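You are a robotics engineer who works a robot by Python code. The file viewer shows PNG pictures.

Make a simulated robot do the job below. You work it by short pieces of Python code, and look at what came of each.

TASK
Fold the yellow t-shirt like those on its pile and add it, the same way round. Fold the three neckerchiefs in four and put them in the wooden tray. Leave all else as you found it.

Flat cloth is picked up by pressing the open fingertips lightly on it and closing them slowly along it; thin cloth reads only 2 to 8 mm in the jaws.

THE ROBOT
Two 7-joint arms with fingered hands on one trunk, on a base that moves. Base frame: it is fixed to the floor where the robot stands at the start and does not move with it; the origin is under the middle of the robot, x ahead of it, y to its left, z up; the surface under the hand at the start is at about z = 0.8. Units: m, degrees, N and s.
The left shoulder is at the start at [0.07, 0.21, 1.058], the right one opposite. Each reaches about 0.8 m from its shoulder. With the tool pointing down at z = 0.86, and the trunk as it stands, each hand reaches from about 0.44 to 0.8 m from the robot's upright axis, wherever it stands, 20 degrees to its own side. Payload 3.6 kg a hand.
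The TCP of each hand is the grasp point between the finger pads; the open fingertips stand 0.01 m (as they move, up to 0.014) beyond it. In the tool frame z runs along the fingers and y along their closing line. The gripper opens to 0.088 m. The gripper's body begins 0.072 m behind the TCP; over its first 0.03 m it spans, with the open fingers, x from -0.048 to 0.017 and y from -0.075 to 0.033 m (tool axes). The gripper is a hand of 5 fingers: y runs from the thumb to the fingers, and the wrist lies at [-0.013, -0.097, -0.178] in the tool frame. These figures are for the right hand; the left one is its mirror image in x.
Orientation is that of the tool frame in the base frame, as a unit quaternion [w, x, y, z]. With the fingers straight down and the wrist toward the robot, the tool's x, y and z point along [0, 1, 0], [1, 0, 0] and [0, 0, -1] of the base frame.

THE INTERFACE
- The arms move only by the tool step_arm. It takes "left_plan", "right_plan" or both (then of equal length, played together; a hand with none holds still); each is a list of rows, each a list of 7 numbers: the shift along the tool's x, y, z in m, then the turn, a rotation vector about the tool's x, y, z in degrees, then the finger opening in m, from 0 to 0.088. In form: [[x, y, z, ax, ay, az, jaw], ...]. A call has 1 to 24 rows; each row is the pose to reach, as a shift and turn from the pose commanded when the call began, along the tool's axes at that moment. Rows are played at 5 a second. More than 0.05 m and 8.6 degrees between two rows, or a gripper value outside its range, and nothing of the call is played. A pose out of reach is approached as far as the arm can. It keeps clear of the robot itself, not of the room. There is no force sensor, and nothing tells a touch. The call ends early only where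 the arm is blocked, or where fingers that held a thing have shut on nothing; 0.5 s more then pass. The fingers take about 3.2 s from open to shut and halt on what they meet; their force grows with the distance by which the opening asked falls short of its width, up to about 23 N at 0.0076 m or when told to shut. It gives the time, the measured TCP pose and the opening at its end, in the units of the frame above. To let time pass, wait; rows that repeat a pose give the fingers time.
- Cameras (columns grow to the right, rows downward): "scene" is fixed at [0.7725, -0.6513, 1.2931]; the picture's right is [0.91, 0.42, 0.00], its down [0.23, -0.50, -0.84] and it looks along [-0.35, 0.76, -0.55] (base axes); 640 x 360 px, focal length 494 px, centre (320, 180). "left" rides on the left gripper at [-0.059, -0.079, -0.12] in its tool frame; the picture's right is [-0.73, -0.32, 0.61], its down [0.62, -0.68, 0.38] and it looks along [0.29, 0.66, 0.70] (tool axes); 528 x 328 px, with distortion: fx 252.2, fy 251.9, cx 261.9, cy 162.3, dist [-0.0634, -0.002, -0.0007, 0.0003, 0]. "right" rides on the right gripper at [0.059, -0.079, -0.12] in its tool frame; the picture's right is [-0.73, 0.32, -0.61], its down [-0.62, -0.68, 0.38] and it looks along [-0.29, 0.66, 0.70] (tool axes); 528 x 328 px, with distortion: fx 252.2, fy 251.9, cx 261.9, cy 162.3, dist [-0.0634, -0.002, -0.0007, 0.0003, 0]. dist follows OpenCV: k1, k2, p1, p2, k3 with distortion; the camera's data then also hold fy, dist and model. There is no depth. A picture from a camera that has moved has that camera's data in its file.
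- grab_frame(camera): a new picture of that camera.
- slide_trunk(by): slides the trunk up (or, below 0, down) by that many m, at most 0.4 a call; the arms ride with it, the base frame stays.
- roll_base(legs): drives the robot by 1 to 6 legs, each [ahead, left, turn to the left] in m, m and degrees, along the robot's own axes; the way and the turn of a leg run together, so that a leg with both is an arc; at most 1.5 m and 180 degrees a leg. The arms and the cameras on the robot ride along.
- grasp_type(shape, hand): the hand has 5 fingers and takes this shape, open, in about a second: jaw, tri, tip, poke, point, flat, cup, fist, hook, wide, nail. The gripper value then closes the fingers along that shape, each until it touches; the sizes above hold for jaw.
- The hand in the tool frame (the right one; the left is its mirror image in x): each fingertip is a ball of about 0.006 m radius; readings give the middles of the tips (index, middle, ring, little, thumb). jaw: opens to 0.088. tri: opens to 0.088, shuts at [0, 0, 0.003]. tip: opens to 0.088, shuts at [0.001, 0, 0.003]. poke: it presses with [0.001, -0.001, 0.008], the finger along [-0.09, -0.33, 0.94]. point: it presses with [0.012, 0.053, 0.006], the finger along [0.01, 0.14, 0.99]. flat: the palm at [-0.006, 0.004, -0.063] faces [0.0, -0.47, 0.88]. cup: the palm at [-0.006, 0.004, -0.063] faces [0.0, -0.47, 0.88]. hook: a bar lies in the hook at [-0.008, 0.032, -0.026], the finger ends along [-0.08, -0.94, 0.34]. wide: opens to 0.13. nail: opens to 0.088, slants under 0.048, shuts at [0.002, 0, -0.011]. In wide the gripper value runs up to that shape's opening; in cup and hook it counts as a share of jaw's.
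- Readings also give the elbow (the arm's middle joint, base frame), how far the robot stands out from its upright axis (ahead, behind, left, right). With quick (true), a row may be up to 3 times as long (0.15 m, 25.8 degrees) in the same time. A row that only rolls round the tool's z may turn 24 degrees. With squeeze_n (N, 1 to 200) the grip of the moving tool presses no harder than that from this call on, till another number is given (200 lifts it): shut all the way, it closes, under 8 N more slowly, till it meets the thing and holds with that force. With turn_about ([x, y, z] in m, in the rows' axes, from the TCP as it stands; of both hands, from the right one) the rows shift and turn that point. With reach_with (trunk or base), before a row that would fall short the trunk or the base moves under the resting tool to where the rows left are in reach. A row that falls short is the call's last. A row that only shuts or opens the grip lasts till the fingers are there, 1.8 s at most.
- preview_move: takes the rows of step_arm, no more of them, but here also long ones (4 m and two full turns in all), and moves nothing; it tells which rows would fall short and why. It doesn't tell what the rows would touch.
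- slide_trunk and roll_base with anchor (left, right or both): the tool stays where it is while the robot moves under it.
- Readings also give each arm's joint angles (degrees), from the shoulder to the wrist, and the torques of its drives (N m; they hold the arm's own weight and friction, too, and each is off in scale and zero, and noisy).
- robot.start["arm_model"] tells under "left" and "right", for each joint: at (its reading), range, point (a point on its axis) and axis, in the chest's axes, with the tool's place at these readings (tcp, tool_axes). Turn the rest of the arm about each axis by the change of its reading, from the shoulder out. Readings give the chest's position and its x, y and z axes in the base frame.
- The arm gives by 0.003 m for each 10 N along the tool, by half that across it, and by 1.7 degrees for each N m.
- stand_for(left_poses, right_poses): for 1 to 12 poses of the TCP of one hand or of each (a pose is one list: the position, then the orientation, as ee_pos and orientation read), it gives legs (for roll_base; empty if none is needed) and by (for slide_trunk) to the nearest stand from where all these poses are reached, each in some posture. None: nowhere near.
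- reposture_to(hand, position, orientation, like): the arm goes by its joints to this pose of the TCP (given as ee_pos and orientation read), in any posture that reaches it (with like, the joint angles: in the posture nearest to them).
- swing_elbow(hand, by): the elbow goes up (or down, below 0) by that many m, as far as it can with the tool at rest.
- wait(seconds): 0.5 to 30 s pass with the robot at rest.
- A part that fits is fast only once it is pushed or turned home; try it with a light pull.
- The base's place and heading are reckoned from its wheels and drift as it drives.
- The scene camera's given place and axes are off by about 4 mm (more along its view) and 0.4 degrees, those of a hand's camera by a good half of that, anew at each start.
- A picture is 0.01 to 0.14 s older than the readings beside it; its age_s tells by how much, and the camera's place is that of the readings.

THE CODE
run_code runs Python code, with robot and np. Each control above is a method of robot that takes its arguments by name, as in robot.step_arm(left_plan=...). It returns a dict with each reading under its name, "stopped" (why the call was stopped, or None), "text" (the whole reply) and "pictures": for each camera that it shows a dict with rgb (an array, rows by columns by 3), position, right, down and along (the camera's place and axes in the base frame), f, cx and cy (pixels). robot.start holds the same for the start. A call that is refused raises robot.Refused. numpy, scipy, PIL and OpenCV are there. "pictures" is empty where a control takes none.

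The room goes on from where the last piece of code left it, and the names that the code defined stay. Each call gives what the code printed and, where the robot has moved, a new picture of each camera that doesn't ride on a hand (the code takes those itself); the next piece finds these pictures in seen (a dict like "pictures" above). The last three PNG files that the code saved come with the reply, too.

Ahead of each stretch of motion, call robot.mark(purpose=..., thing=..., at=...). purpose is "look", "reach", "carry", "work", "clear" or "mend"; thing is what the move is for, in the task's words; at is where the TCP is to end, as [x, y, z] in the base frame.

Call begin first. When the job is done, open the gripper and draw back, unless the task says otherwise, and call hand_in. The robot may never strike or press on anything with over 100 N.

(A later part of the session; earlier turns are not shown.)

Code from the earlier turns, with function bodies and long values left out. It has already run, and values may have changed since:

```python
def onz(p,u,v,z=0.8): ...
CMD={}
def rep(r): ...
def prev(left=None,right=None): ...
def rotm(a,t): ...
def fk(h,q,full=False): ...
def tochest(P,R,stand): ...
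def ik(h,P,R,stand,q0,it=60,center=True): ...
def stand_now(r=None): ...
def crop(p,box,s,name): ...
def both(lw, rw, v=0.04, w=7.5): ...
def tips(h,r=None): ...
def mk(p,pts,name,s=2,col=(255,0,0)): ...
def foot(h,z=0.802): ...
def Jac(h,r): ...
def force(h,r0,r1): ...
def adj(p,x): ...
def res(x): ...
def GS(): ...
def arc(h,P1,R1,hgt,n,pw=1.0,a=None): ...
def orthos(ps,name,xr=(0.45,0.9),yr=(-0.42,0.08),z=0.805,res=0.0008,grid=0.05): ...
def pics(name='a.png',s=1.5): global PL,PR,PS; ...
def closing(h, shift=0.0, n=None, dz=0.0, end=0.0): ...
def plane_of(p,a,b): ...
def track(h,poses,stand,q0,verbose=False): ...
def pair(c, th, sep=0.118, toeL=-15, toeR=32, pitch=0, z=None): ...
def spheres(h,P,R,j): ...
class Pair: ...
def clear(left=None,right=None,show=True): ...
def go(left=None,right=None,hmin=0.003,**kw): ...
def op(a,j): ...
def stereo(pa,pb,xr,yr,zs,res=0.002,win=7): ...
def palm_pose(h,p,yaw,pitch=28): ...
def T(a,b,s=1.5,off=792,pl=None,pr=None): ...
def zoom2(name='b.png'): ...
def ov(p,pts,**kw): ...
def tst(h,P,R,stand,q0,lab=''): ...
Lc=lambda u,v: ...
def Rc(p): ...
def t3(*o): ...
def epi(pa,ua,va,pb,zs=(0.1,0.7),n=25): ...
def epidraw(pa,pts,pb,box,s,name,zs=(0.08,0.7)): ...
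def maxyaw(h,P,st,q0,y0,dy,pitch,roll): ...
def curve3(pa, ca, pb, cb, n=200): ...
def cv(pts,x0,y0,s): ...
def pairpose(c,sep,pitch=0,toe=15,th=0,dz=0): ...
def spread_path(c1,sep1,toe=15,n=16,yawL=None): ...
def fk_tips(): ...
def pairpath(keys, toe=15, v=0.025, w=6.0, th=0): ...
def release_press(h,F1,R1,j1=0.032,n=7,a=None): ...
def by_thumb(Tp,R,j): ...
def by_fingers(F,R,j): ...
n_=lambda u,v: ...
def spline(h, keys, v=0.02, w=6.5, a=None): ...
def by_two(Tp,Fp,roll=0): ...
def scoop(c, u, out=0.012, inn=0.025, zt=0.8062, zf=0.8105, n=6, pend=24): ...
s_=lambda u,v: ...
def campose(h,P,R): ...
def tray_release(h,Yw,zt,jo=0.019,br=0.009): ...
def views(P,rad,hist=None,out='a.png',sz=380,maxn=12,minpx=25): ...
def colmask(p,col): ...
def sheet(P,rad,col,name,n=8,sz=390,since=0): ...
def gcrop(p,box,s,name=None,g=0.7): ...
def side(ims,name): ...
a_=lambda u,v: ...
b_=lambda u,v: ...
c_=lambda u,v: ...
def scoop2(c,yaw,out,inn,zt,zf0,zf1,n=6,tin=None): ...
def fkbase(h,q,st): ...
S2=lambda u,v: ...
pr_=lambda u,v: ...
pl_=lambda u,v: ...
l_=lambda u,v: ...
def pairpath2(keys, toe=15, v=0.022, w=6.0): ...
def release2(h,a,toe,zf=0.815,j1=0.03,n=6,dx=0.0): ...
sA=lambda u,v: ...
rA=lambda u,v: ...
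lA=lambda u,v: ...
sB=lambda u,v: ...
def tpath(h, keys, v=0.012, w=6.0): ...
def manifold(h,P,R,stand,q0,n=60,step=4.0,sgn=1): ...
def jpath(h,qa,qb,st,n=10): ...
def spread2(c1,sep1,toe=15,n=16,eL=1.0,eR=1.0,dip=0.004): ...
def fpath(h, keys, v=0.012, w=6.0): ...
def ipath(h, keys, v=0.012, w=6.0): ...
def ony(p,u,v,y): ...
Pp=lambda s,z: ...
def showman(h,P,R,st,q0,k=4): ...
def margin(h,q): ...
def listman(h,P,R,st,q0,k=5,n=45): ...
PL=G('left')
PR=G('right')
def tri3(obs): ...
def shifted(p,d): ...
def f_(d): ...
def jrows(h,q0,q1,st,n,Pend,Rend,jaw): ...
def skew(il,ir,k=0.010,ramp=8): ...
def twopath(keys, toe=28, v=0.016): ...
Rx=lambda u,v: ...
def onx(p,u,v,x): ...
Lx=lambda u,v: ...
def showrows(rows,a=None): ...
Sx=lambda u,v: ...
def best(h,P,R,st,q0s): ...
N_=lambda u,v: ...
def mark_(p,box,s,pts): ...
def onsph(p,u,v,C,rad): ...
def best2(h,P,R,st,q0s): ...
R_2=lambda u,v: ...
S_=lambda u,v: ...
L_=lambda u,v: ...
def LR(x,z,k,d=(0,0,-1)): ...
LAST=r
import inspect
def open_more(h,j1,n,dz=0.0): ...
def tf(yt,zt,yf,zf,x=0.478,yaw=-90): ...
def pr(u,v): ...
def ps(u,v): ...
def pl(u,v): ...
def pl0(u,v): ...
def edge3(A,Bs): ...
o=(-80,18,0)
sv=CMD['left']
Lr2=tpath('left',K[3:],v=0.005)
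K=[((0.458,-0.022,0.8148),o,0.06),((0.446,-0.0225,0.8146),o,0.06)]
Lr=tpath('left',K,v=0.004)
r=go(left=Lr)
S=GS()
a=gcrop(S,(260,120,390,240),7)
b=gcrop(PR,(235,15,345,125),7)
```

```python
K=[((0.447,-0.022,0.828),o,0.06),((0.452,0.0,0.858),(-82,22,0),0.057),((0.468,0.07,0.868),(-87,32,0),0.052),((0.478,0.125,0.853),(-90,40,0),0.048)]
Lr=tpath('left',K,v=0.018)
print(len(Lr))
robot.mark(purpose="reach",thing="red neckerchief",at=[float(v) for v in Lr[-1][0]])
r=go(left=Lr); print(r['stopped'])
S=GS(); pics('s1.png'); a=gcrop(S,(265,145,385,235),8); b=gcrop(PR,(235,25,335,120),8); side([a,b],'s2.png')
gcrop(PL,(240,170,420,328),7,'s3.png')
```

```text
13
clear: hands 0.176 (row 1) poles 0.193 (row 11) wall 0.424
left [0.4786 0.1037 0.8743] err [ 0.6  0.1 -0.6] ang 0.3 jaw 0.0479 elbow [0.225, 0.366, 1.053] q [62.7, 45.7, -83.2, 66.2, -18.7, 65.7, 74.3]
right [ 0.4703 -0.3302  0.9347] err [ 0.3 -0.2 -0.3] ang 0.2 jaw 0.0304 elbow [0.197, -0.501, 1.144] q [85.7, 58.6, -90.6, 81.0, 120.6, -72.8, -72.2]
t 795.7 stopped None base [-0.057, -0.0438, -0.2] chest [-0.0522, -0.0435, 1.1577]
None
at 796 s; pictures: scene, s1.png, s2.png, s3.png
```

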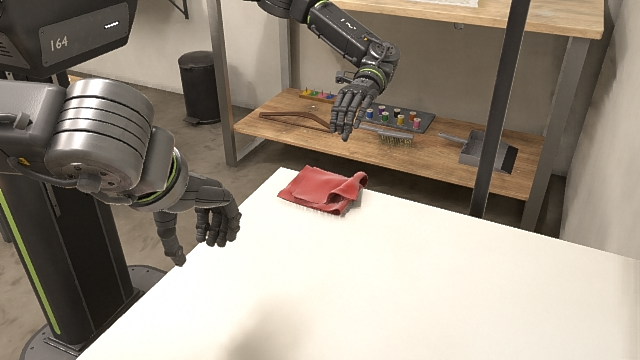

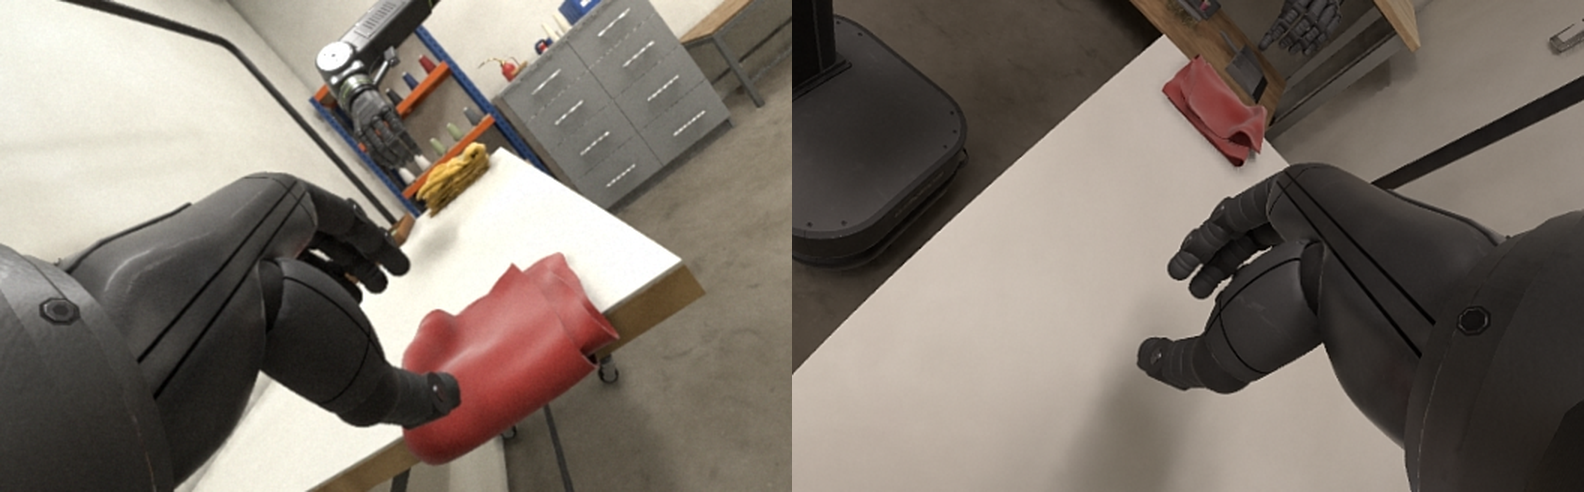

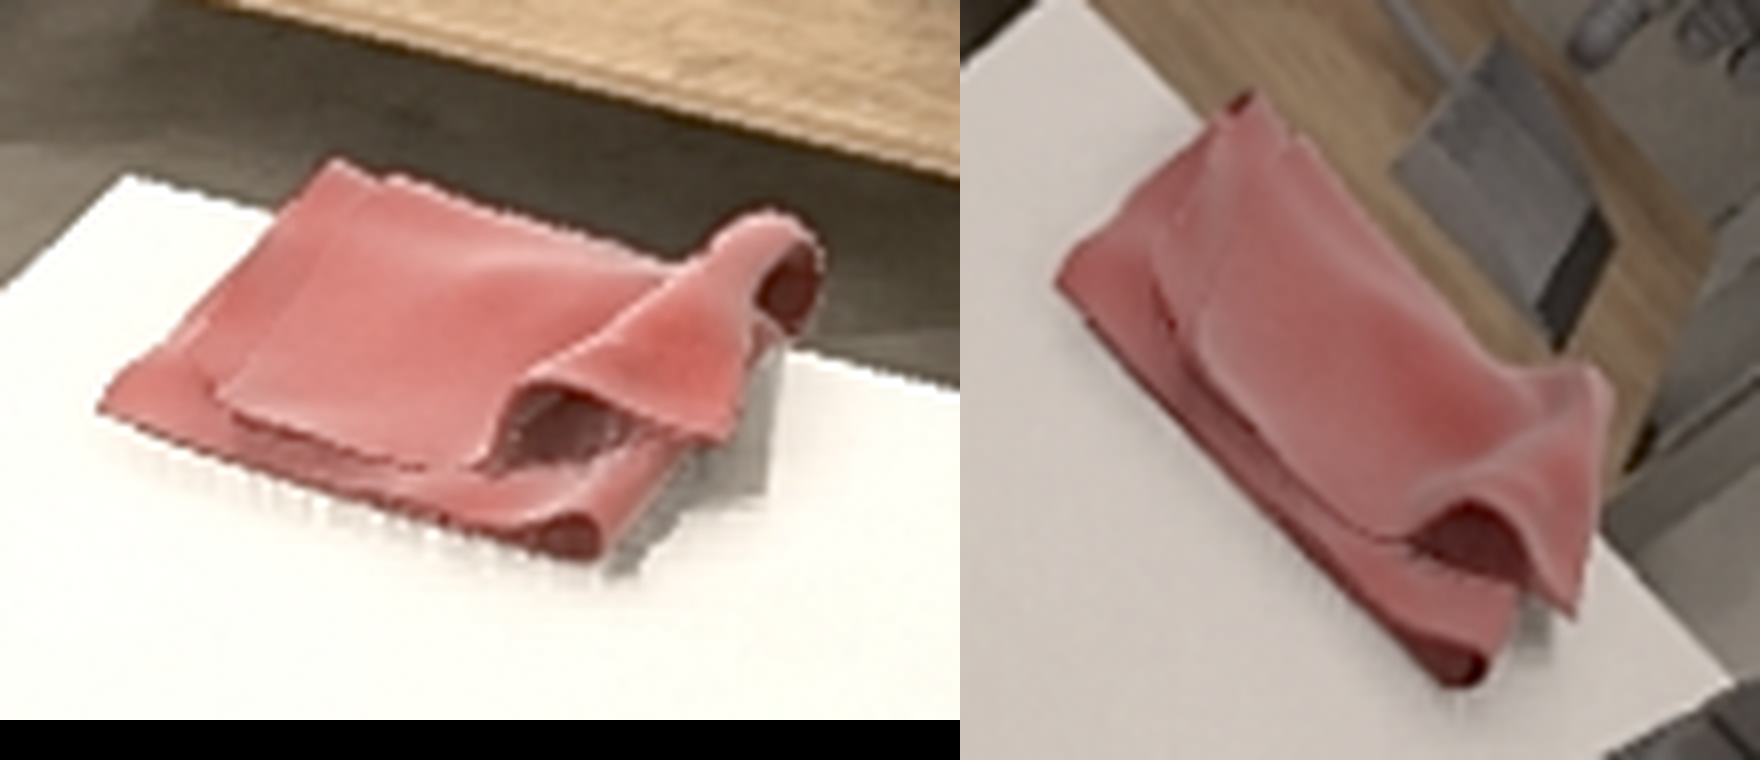

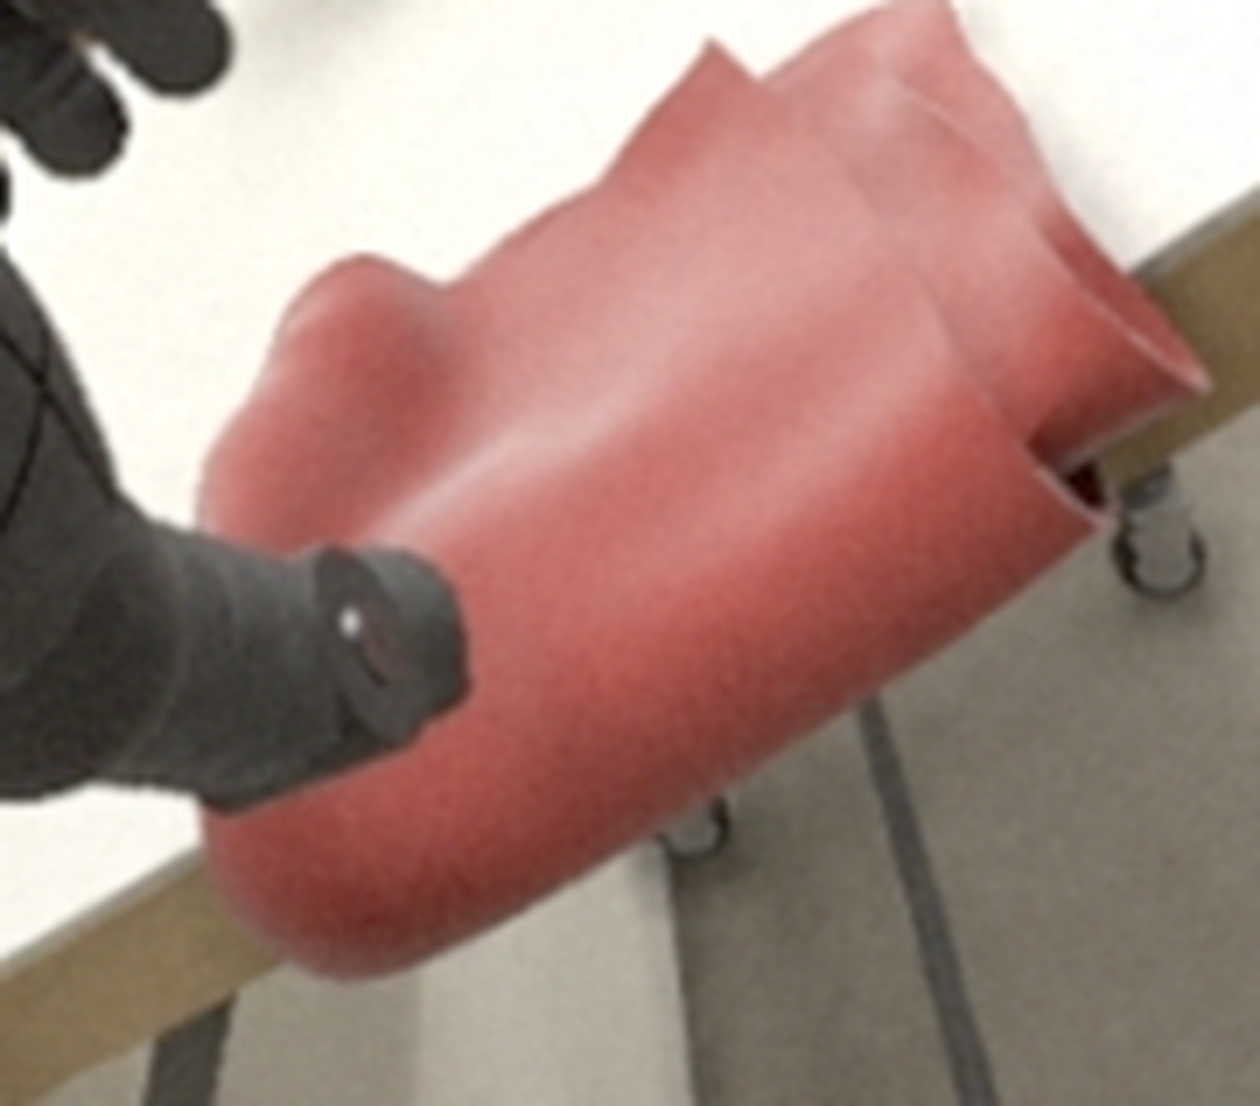

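```python
def pl(u,v): return (PL,240+u/7,170+v/7)
def pr(u,v): return (PR,235+(u-960)/8,25+v/8)
def ps(u,v): return (S,265+u/8,145+v/8)
print('top corner',tri3([pl(712,38),ps(218,395)]))
print('second',tri3([ps(97,408),pr(1055,283)]),np.round(onz(*ps(97,408),0.805),4))
print('bottom',np.round(onz(*pr(1085,320),0.802),4))
print('outer crease hem',tri3([pl(1105,525),pr(1298,135),ps(395,178)]))
print('inner crease hem',tri3([pl(1210,388),pr(1255,95),ps(338,160)]))
print('far top',tri3([ps(722,445),pr(1575,618)]),'hump',tri3([ps(540,380),pl(360,255),pr(1470,497)]))
print('far lower',np.round(onz(*ps(598,560),0.803),4))
for u,v in [(1000,600),(870,690),(700,800),(520,910),(370,980)]:
    print([np.round(ony(*pl(u,v),y),4) for y in (0.075,0.085,0.095)])
orthos([S,PL,PR],'s3.png',(0.39,0.57),(-0.07,0.11),0.812,0.0003,0.02)
```

```text
top corner (array([ 0.4437, -0.034 ,  0.8145]), array([0.0024, 0.0024]))
second (array([ 0.4161, -0.0426,  0.8087]), array([0.0006, 0.0006])) [ 0.4129 -0.037   0.805 ]
bottom [ 0.4257 -0.0364  0.802 ]
outer crease hem (array([0.4345, 0.0865, 0.799 ]), array([0.004 , 0.0051, 0.0079]))
inner crease hem (array([0.42  , 0.0823, 0.8018]), array([0.0031, 0.0053, 0.0072]))
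far top (array([ 0.5497, -0.0156,  0.8215]), array([0.0013, 0.0013])) hump (array([ 0.5101, -0.0183,  0.8265]), array([0.0024, 0.0013, 0.0023]))
far lower [ 0.5322 -0.0384  0.803 ]
[array([0.452, 0.075, 0.785]), array([0.45 , 0.085, 0.793]), array([0.448, 0.095, 0.801])]
[array([0.469, 0.075, 0.784]), array([0.466, 0.085, 0.792]), array([0.463, 0.095, 0.8  ])]
[array([0.492, 0.075, 0.783]), array([0.488, 0.085, 0.791]), array([0.484, 0.095, 0.799])]
[array([0.519, 0.075, 0.782]), array([0.513, 0.085, 0.79 ]), array([0.507, 0.095, 0.798])]
[array([0.54 , 0.075, 0.784]), array([0.533, 0.085, 0.792]), array([0.526, 0.095, 0.8  ])]
at 796 s; pictures: s3.png
```

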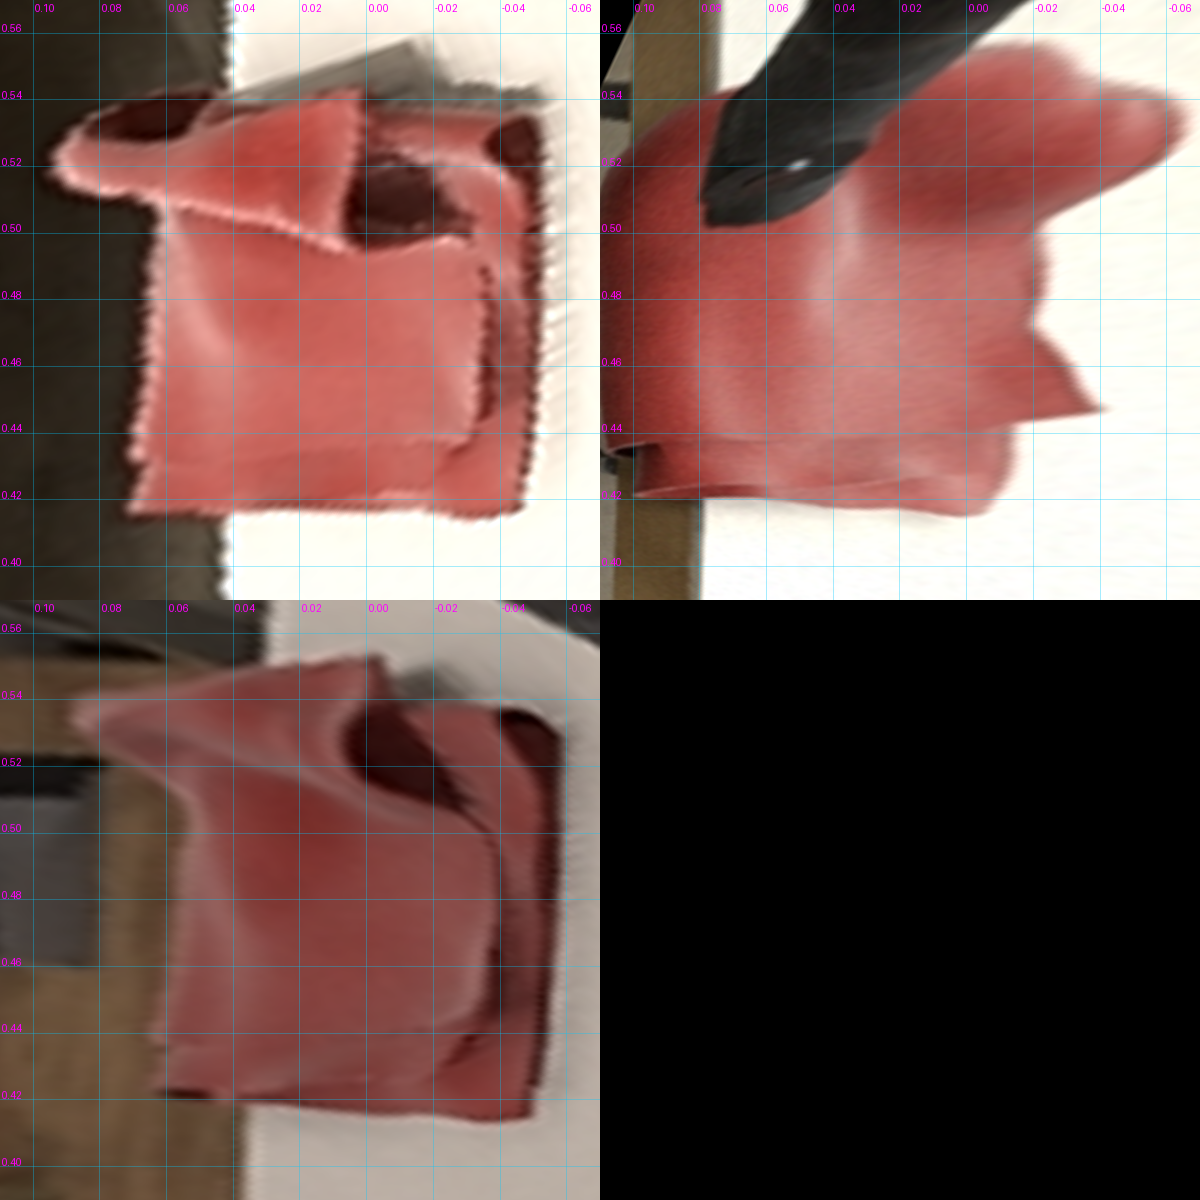

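```python
x_=0.474; o=(-90,48,0)
K=[((x_+0.002,0.116,0.812),(-90,46,0),0.048),((x_,0.102,0.783),o,0.05),((x_,0.084,0.778),o,0.05),((x_,0.070,0.781),o,0.048)]
Lr=tpath('left',K,v=0.012)
sv=CMD['left']; CMD['left']=Lr[-1]
K2=[((x_,0.0685,0.790),o,0.040),((x_,0.068,0.799),o,0.030),((x_,0.0668,0.806),o,0.020),((x_,0.0645,0.810),o,0.010),((x_,0.063,0.812),o,0.0)]
Lr2=tpath('left',K2,v=0.004); CMD['left']=sv
showrows(Lr+Lr2,sv)
print(prev(left=Lr+Lr2)['text'][:100] if len(Lr+Lr2)<=24 else len(Lr+Lr2))
```

```text
[0.478 0.103 0.867] 0.048 thumb [0.4777 0.1243 0.8461] fing [0.478 0.079 0.885] 0.007 1.4
[0.477 0.102 0.859] 0.048 thumb [0.4773 0.1228 0.8373] fing [0.477 0.078 0.877] 0.008 1.5
[0.477 0.101 0.85 ] 0.048 thumb [0.4768 0.1206 0.8277] fing [0.477 0.077 0.869] 0.009 1.4
[0.476 0.098 0.84 ] 0.048 thumb [0.4763 0.1178 0.8177] fing [0.476 0.075 0.86 ] 0.01 1.2
[0.476 0.095 0.83 ] 0.048 thumb [0.4756 0.1145 0.807 ] fing [0.476 0.072 0.85 ] 0.011 1.0
[0.475 0.091 0.819] 0.049 thumb [0.4747 0.1103 0.7953] fing [0.475 0.068 0.84 ] 0.012 0.9
[0.474 0.086 0.81 ] 0.05 thumb [0.4741 0.1048 0.7861] fing [0.474 0.063 0.831] 0.01 0.5
[0.474 0.078 0.806] 0.05 thumb [0.474  0.0972 0.7816] fing [0.474 0.055 0.827] 0.009 0.1
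[0.474 0.068 0.804] 0.05 thumb [0.474  0.0869 0.7792] fing [0.474 0.045 0.825] 0.011 0.0
[0.474 0.059 0.804] 0.049 thumb [0.474  0.0781 0.7797] fing [0.474 0.036 0.825] 0.009 0.0
[0.474 0.052 0.806] 0.048 thumb [0.474  0.0704 0.782 ] fing [0.474 0.03  0.826] 0.007 0.0
[0.474 0.052 0.808] 0.046 thumb [0.474  0.0699 0.7847] fing [0.474 0.03  0.827] 0.002 0.0
[0.474 0.052 0.809] 0.043 thumb [0.474  0.0693 0.7876] fing [0.474 0.032 0.828] 0.002 0.0
[0.474 0.053 0.812] 0.04 thumb [0.474  0.0689 0.7909] fing [0.474 0.033 0.829] 0.002 0.0
[0.474 0.054 0.814] 0.037 thumb [0.474  0.0687 0.7944] fing [0.474 0.035 0.83 ] 0.002 0.0
[0.474 0.055 0.816] 0.032 thumb [0.474  0.0685 0.7981] fing [0.474 0.038 0.83 ] 0.002 0.0
[0.474 0.056 0.818] 0.028 thumb [0.474  0.0682 0.8019] fing [0.474 0.041 0.831] 0.002 0.0
[0.474 0.058 0.82 ] 0.022 thumb [0.474  0.0676 0.8057] fing [0.474 0.044 0.831] 0.002 0.0
[0.474 0.058 0.821] 0.017 thumb [0.474  0.0666 0.8084] fing [0.474 0.046 0.829] 0.001 0.0
[0.474 0.059 0.821] 0.012 thumb [0.474  0.0654 0.8103] fing [0.474 0.048 0.828] 0.0 0.0
[0.474 0.059 0.82 ] 0.008 thumb [0.474  0.0645 0.8116] fing [0.474 0.051 0.826] 0.001 0.0
[0.474 0.06  0.82 ] 0.004 thumb [0.474  0.0639 0.8125] fing [0.474 0.053 0.823] 0.001 0.0
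[0.474 0.061 0.819] 0.0 thumb [0.474  0.0634 0.813 ] fing [0.474 0.055 0.821] 0.001 0.0
every row is in reach
left fingertips at the last pose, as now bent (base frame): [[0.47, 0.038, 0.838], [0.484, 0.038, 0.838], [0.498, 0.04, 0.841], [0.51, 0.046, 0.848], [0.475, 0.079, 0.794]]
every row is in reach
left fingertips at the last pose, as now bent (base frame): [[0.47, 0.038, 0.8
at 796 s; pictures: scene
```

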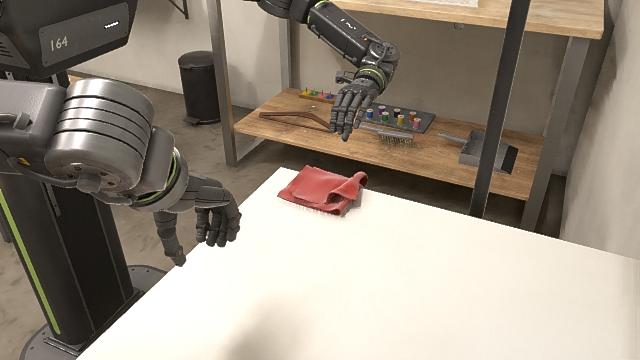

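```python
K=[((x_+0.002,0.116,0.812),(-90,46,0),0.05),((x_,0.102,0.780),o,0.056),((x_,0.084,0.774),o,0.058),((x_,0.070,0.778),o,0.055)]
Lr=tpath('left',K,v=0.012)
robot.mark(purpose="reach",thing="red neckerchief",at=[float(v) for v in Lr[-1][0]])
r=go(left=Lr); print(r['stopped'])
S=GS(); pics('s1.png'); a=gcrop(S,(265,135,395,235),7); b=gcrop(PR,(235,25,335,120),8); side([a,b],'s2.png')
t=tips('left'); print(t)
mark_(PL,(200,120,420,328),5,[(t[4],'yellow'),(t[0],'cyan'),(t[1],'cyan')]).save('s3.png')
```

```text
clear: hands 0.304 (row 11) poles 0.193 (row 11) wall 0.424
left [0.4749 0.0491 0.8034] err [ 0.9 -0.4 -1.9] ang 0.4 jaw 0.0556 elbow [0.237, 0.305, 0.996] q [52.8, 32.1, -79.7, 50.0, -14.2, 70.4, 62.4]
right [ 0.4703 -0.3305  0.9347] err [ 0.3 -0.5 -0.3] ang 0.2 jaw 0.0304 elbow [0.197, -0.501, 1.144] q [85.7, 58.6, -90.6, 81.0, 120.6, -72.8, -72.2]
t 798.5 stopped None base [-0.057, -0.0438, -0.2] chest [-0.0523, -0.044, 1.1577]
None
[[0.47046958 0.02403195 0.82734524]
 [0.48447321 0.02449358 0.82621158]
 [0.49817454 0.02589978 0.82864392]
 [0.50929533 0.03341411 0.83284306]
 [0.47502647 0.07186026 0.77665295]]
at 799 s; pictures: scene, s1.png, s2.png, s3.png
```

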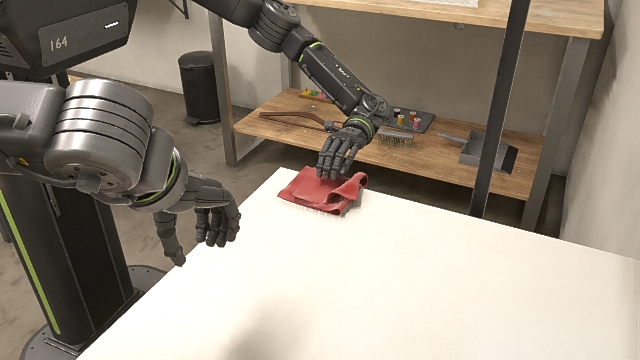

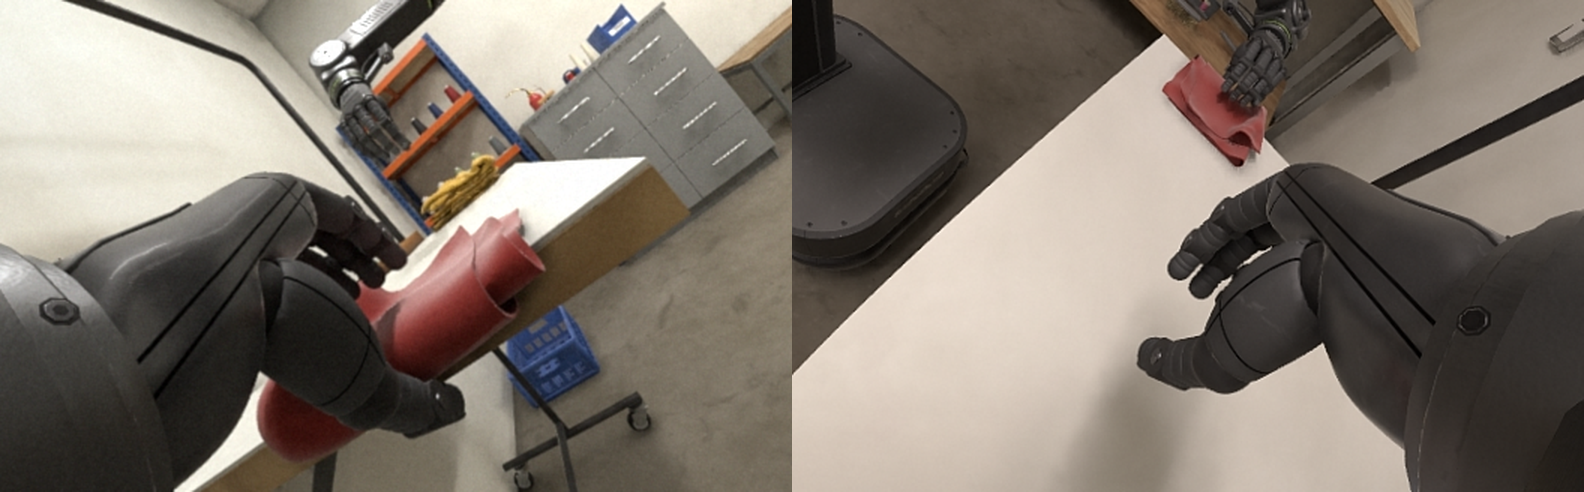

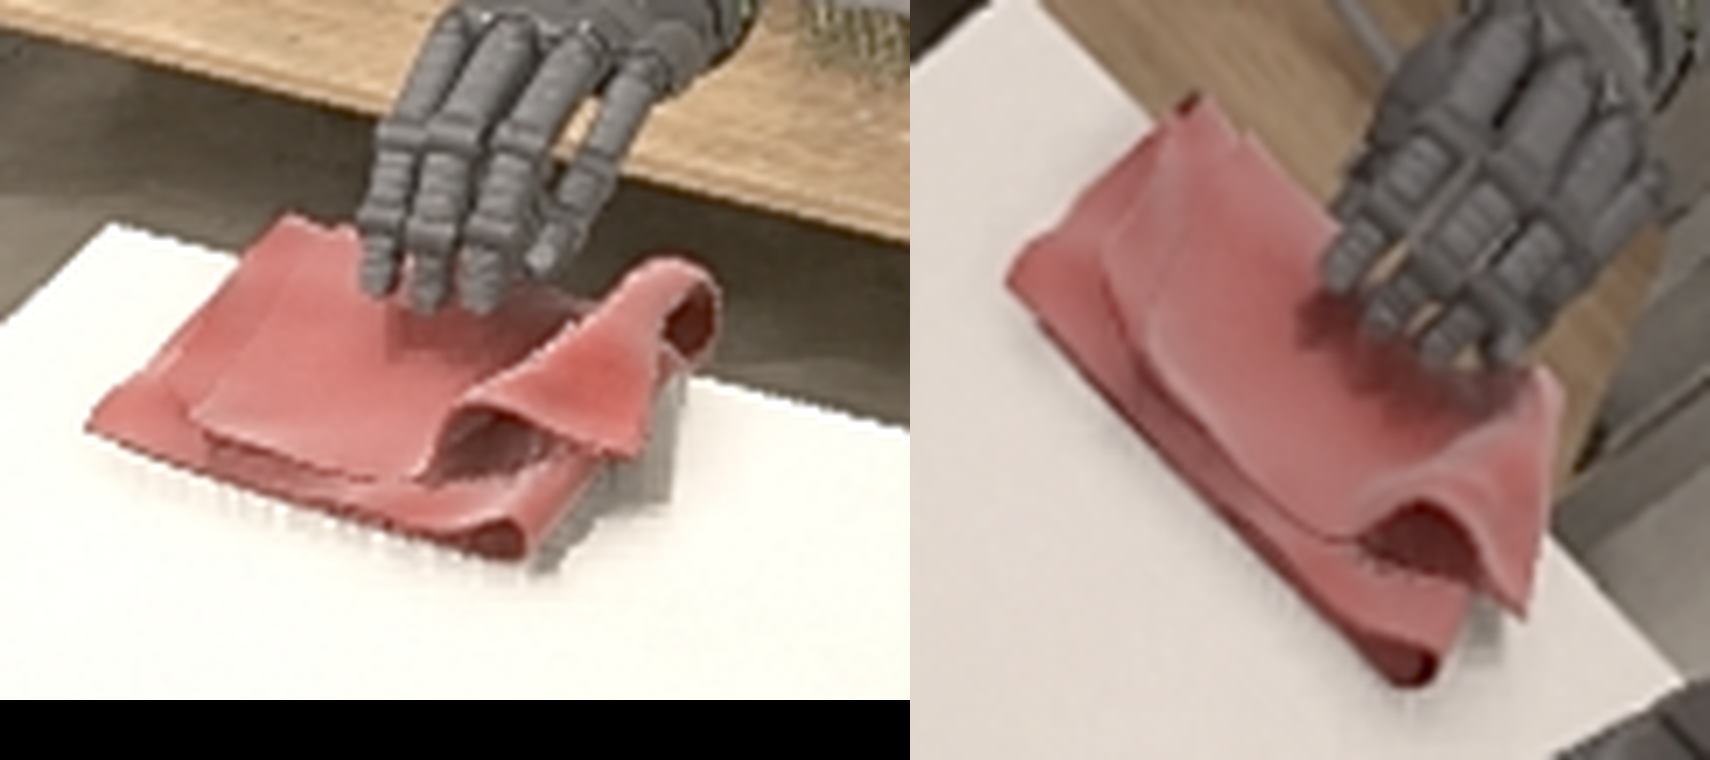

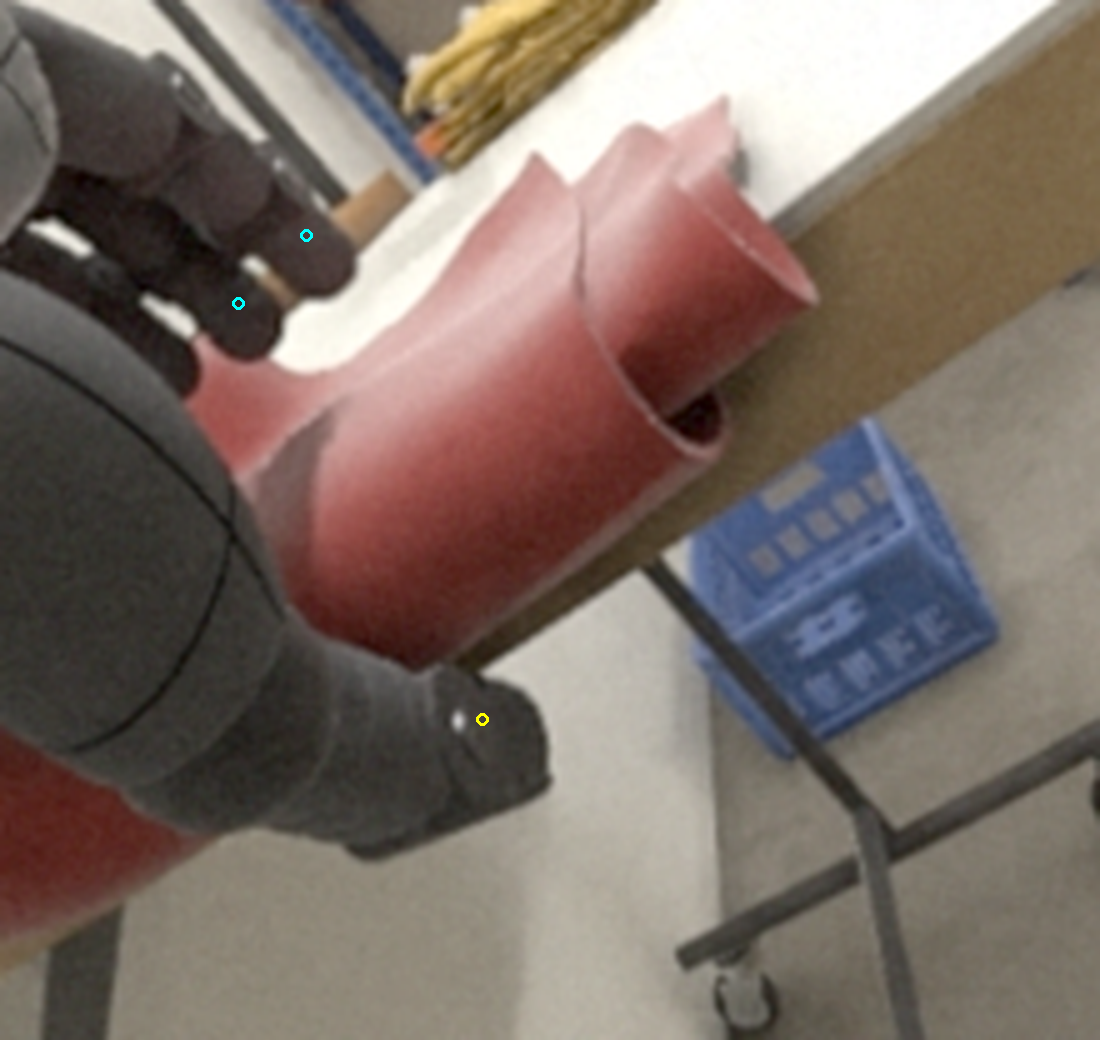

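```python
K2=[((x_,0.068,0.788),o,0.044),((x_,0.0675,0.798),o,0.032),((x_,0.066,0.806),o,0.021),((x_,0.063,0.8095),o,0.011),((x_,0.061,0.811),o,0.0)]
Lr=tpath('left',K2,v=0.005)
Lr=Lr+[(Lr[-1][0]+[0,0,0.001],Lr[-1][1],0.0),(Lr[-1][0]+[0,-0.001,0.004],Lr[-1][1],0.0)]
print([round(j,4) for _,_,j in Lr])
robot.mark(purpose="reach",thing="red neckerchief",at=[float(v) for v in Lr[-1][0]])
r=go(left=Lr); print(r['stopped'])
S=GS(); pics('s1.png'); a=gcrop(S,(265,135,395,235),7); b=gcrop(PR,(235,25,335,120),8); side([a,b],'s2.png')
t=tips('left'); print(t, LAST['left_fingertips'])
mark_(PL,(170,120,390,328),5,[(t[4],'yellow'),(t[0],'cyan'),(t[1],'cyan')]).save('s3.png')
```

```text
[0.0517, 0.048, 0.0439, 0.0395, 0.0348, 0.03, 0.0252, 0.0204, 0.0157, 0.0113, 0.0072, 0.0034, 0.0, 0.0, 0.0]
clear: hands 0.305 (row 0) poles 0.193 (row 0) wall 0.428
left [0.4754 0.058  0.8203] err [ 1.4  0.1 -1.5] ang 0.5 jaw 0.0063 elbow [0.234, 0.319, 1.004] q [53.9, 35.0, -79.4, 53.9, -14.2, 69.6, 64.3]
right [ 0.4703 -0.3305  0.9346] err [ 0.3 -0.5 -0.4] ang 0.2 jaw 0.0304 elbow [0.197, -0.501, 1.144] q [85.7, 58.6, -90.6, 81.0, 120.6, -72.8, -72.2]
t 802.4 stopped None base [-0.057, -0.0438, -0.2] chest [-0.0522, -0.0439, 1.1577]
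None
[[0.47113495 0.04865837 0.82596068]
 [0.48394293 0.04999428 0.82578515]
 [0.4991692  0.05440535 0.82504802]
 [0.51139125 0.06153269 0.8321777 ]
 [0.47261908 0.06021898 0.81743075]] [[-0.0042, 0.0105, 0.0031], [0.0086, 0.0094, 0.0022], [0.0238, 0.0058, -0.0006], [0.036, 0.0062, -0.0107], [-0.0028, -0.0036, 0.0003]]
at 803 s; pictures: scene, s1.png, s2.png, s3.png
```

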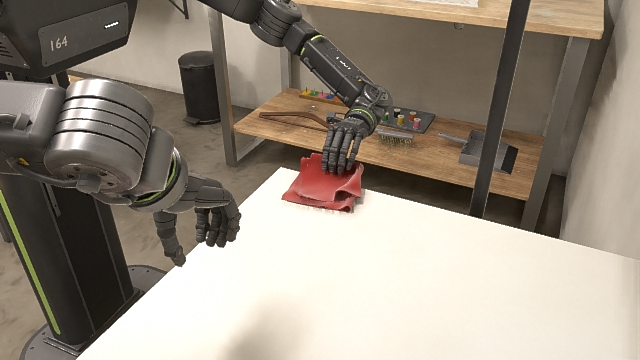

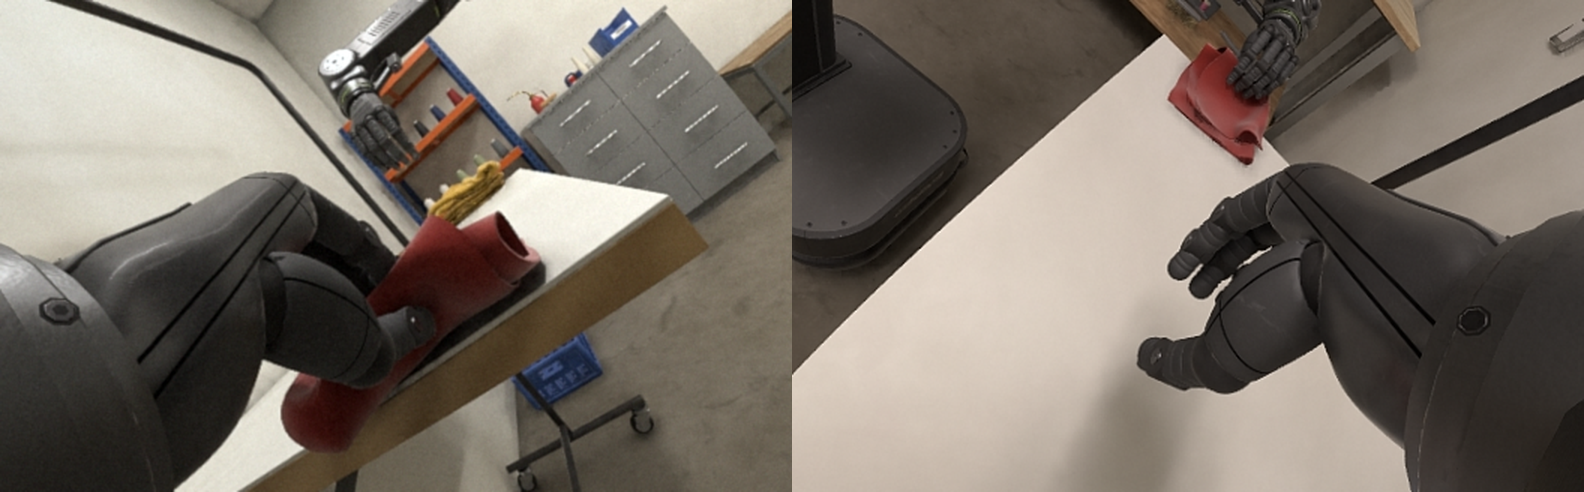

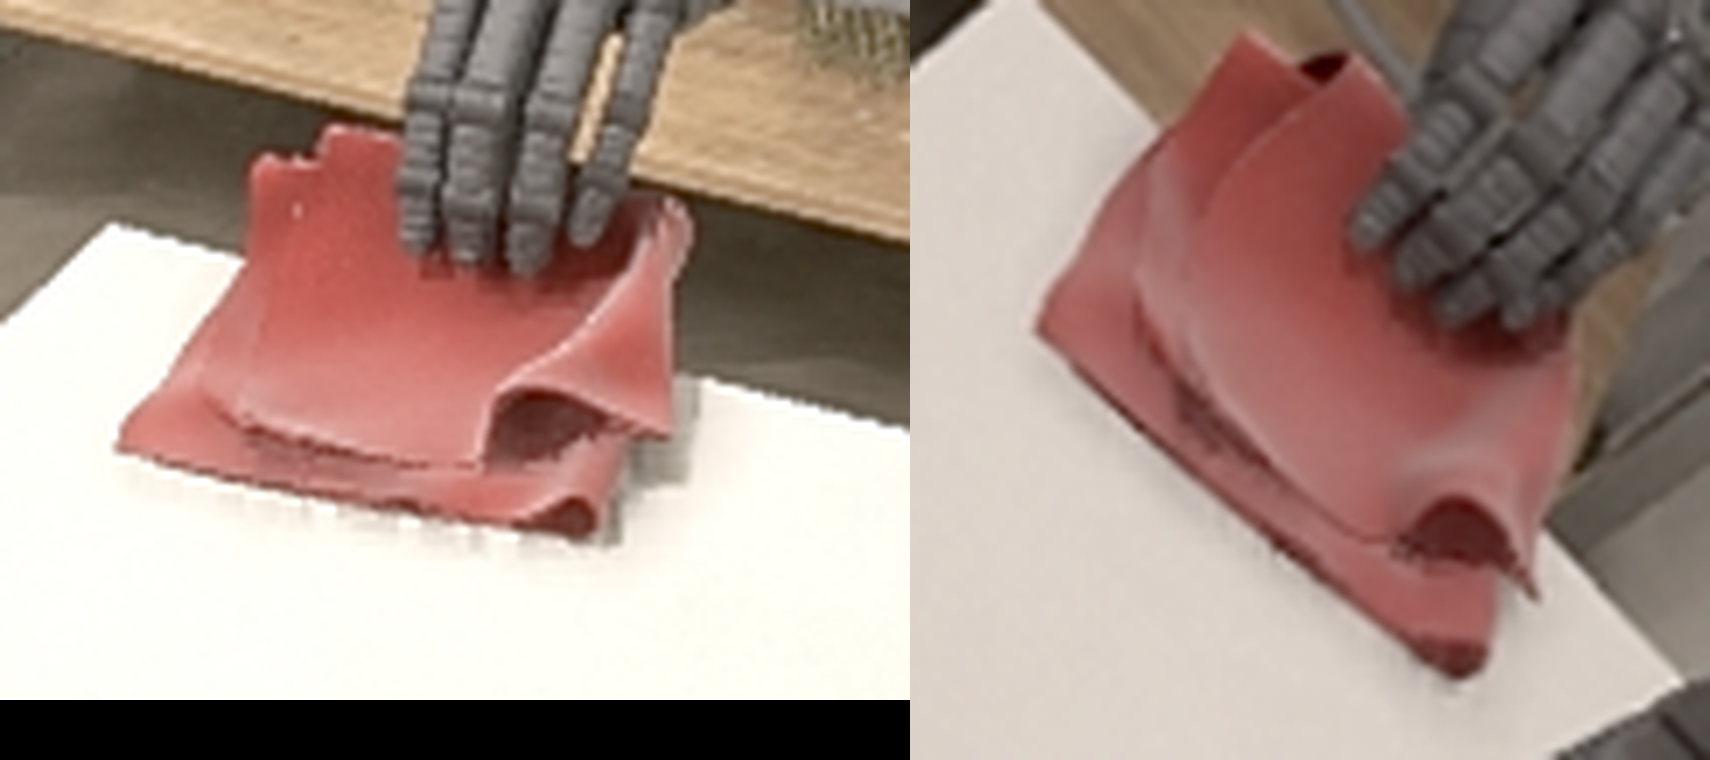

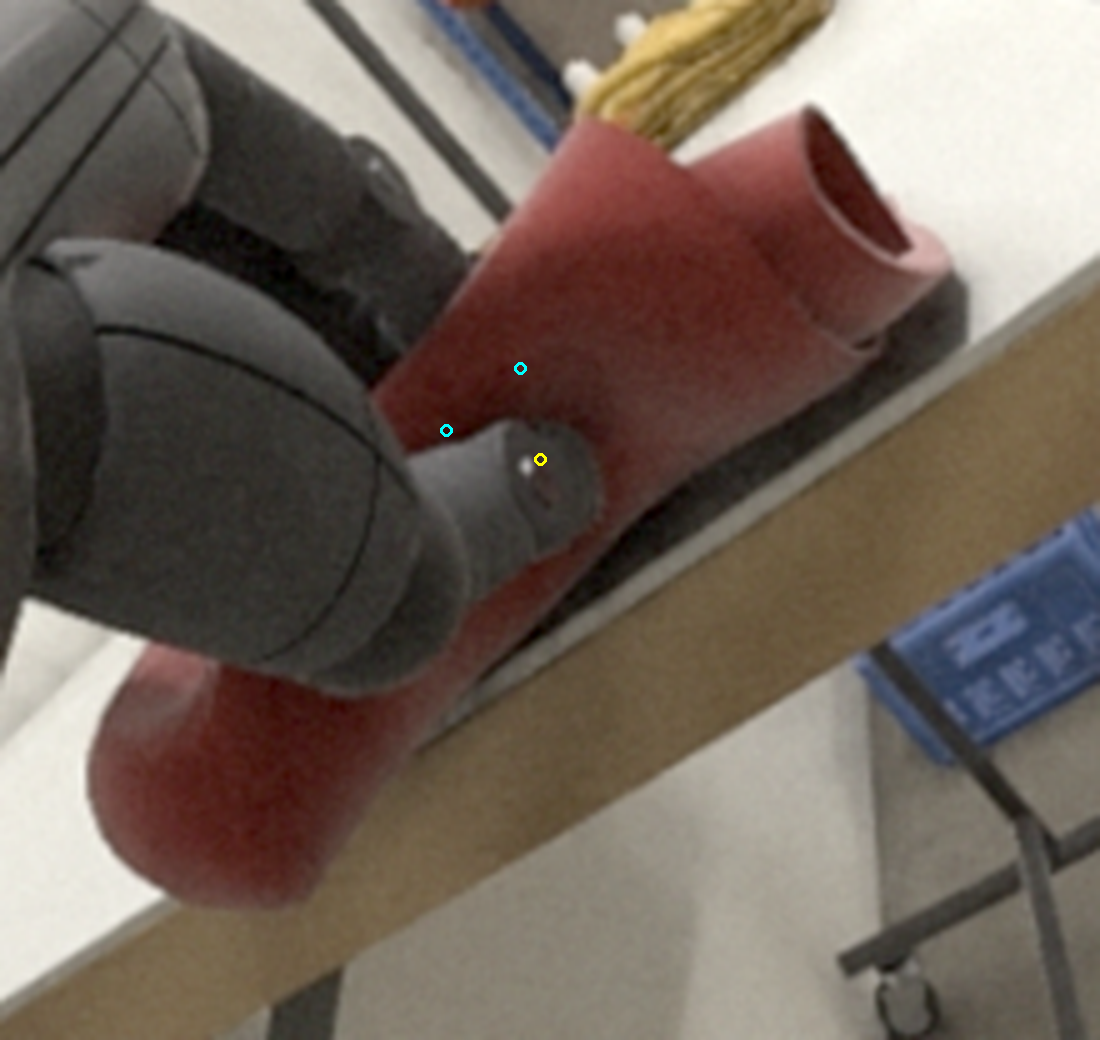

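```python
P0=CMD['left'][0]
KL=[(P0,(-90,48,0),0.0),((0.475,0.042,0.858),(-90,36,0),0.0),((0.481,0.012,0.905),(-92,16,0),0.0),((0.498,-0.004,0.965),(-96,2,0),0.0),((0.528,-0.009,1.03),(-99,-3,0),0.0)]
Lr=spline('left',KL,v=0.014)
KR=[(CMD['right'][0],(88,-3,0),0.03),((0.43,-0.325,0.985),(42,-4,17),0.03),((0.383,-0.304,1.024),(-5,-5,35),0.03)]
Rr=spline('right',KR,v=0.02,w=6.5)
print(len(Lr),len(Rr))
n=max(len(Lr),len(Rr))
Lr=Lr+[Lr[-1]]*(n-len(Lr)); Rr=Rr+[Rr[-1]]*(n-len(Rr))
prev(left=Lr,right=Rr); print(clear(Lr,Rr) if False else '')
```

```text
20 18
every row is in reach
left fingertips at the last pose, as now bent (base frame): [[0.522, -0.019, 1.025], [0.536, -0.02, 1.026], [0.55, -0.02, 1.028], [0.563, -0.022, 1.038], [0.526, -0.007, 1.029]]
right fingertips at the last pose, as now bent (base frame): [[0.405, -0.3, 1.022], [0.403, -0.311, 1.014], [0.403, -0.324, 1.008], [0.402, -0.341, 1.009], [0.363, -0.301, 1.024]]
at 803 s; pictures: scene
```

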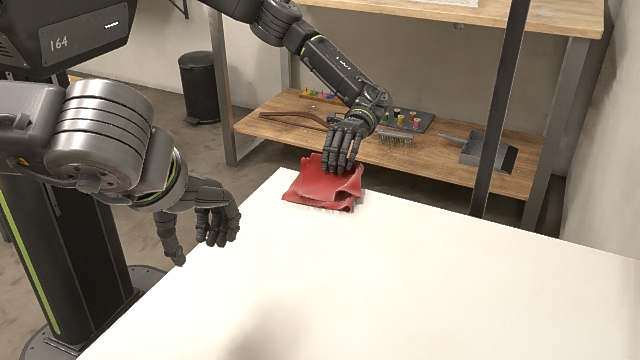

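```python
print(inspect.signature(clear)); print(clear(Lr,Rr))
```

```text
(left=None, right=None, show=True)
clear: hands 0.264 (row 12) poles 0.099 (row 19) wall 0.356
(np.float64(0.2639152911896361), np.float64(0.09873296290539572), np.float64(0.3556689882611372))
at 803 s; pictures: none, as the robot has not moved
```

```python
robot.mark(purpose="carry",thing="red neckerchief",at=[0.528,-0.009,1.03])
r=go(left=Lr,right=Rr); print(r['stopped'])
S=GS(); pics('s1.png'); gcrop(S,(280,0,440,170),6,'s2.png'); gcrop(PL,(150,100,420,328),4,'s3.png')
```

```text
clear: hands 0.264 (row 12) poles 0.099 (row 19) wall 0.356
left [ 0.5284 -0.0108  1.0283] err [ 0.4 -1.8 -1.7] ang 0.1 jaw 0.0056 elbow [0.308, 0.237, 1.221] q [103.6, 18.5, -106.0, 59.9, -42.4, 70.7, 113.9]
right [ 0.3837 -0.3039  1.0231] err [ 0.7  0.1 -0.9] ang 0.6 jaw 0.0304 elbow [0.039, -0.561, 1.16] q [96.3, 90.6, -93.6, 128.2, 89.3, -47.3, 56.5]
t 807.7 stopped None base [-0.057, -0.0438, -0.2] chest [-0.0527, -0.0447, 1.1588]
None
at 808 s; pictures: scene, s1.png, s2.png, s3.png
```

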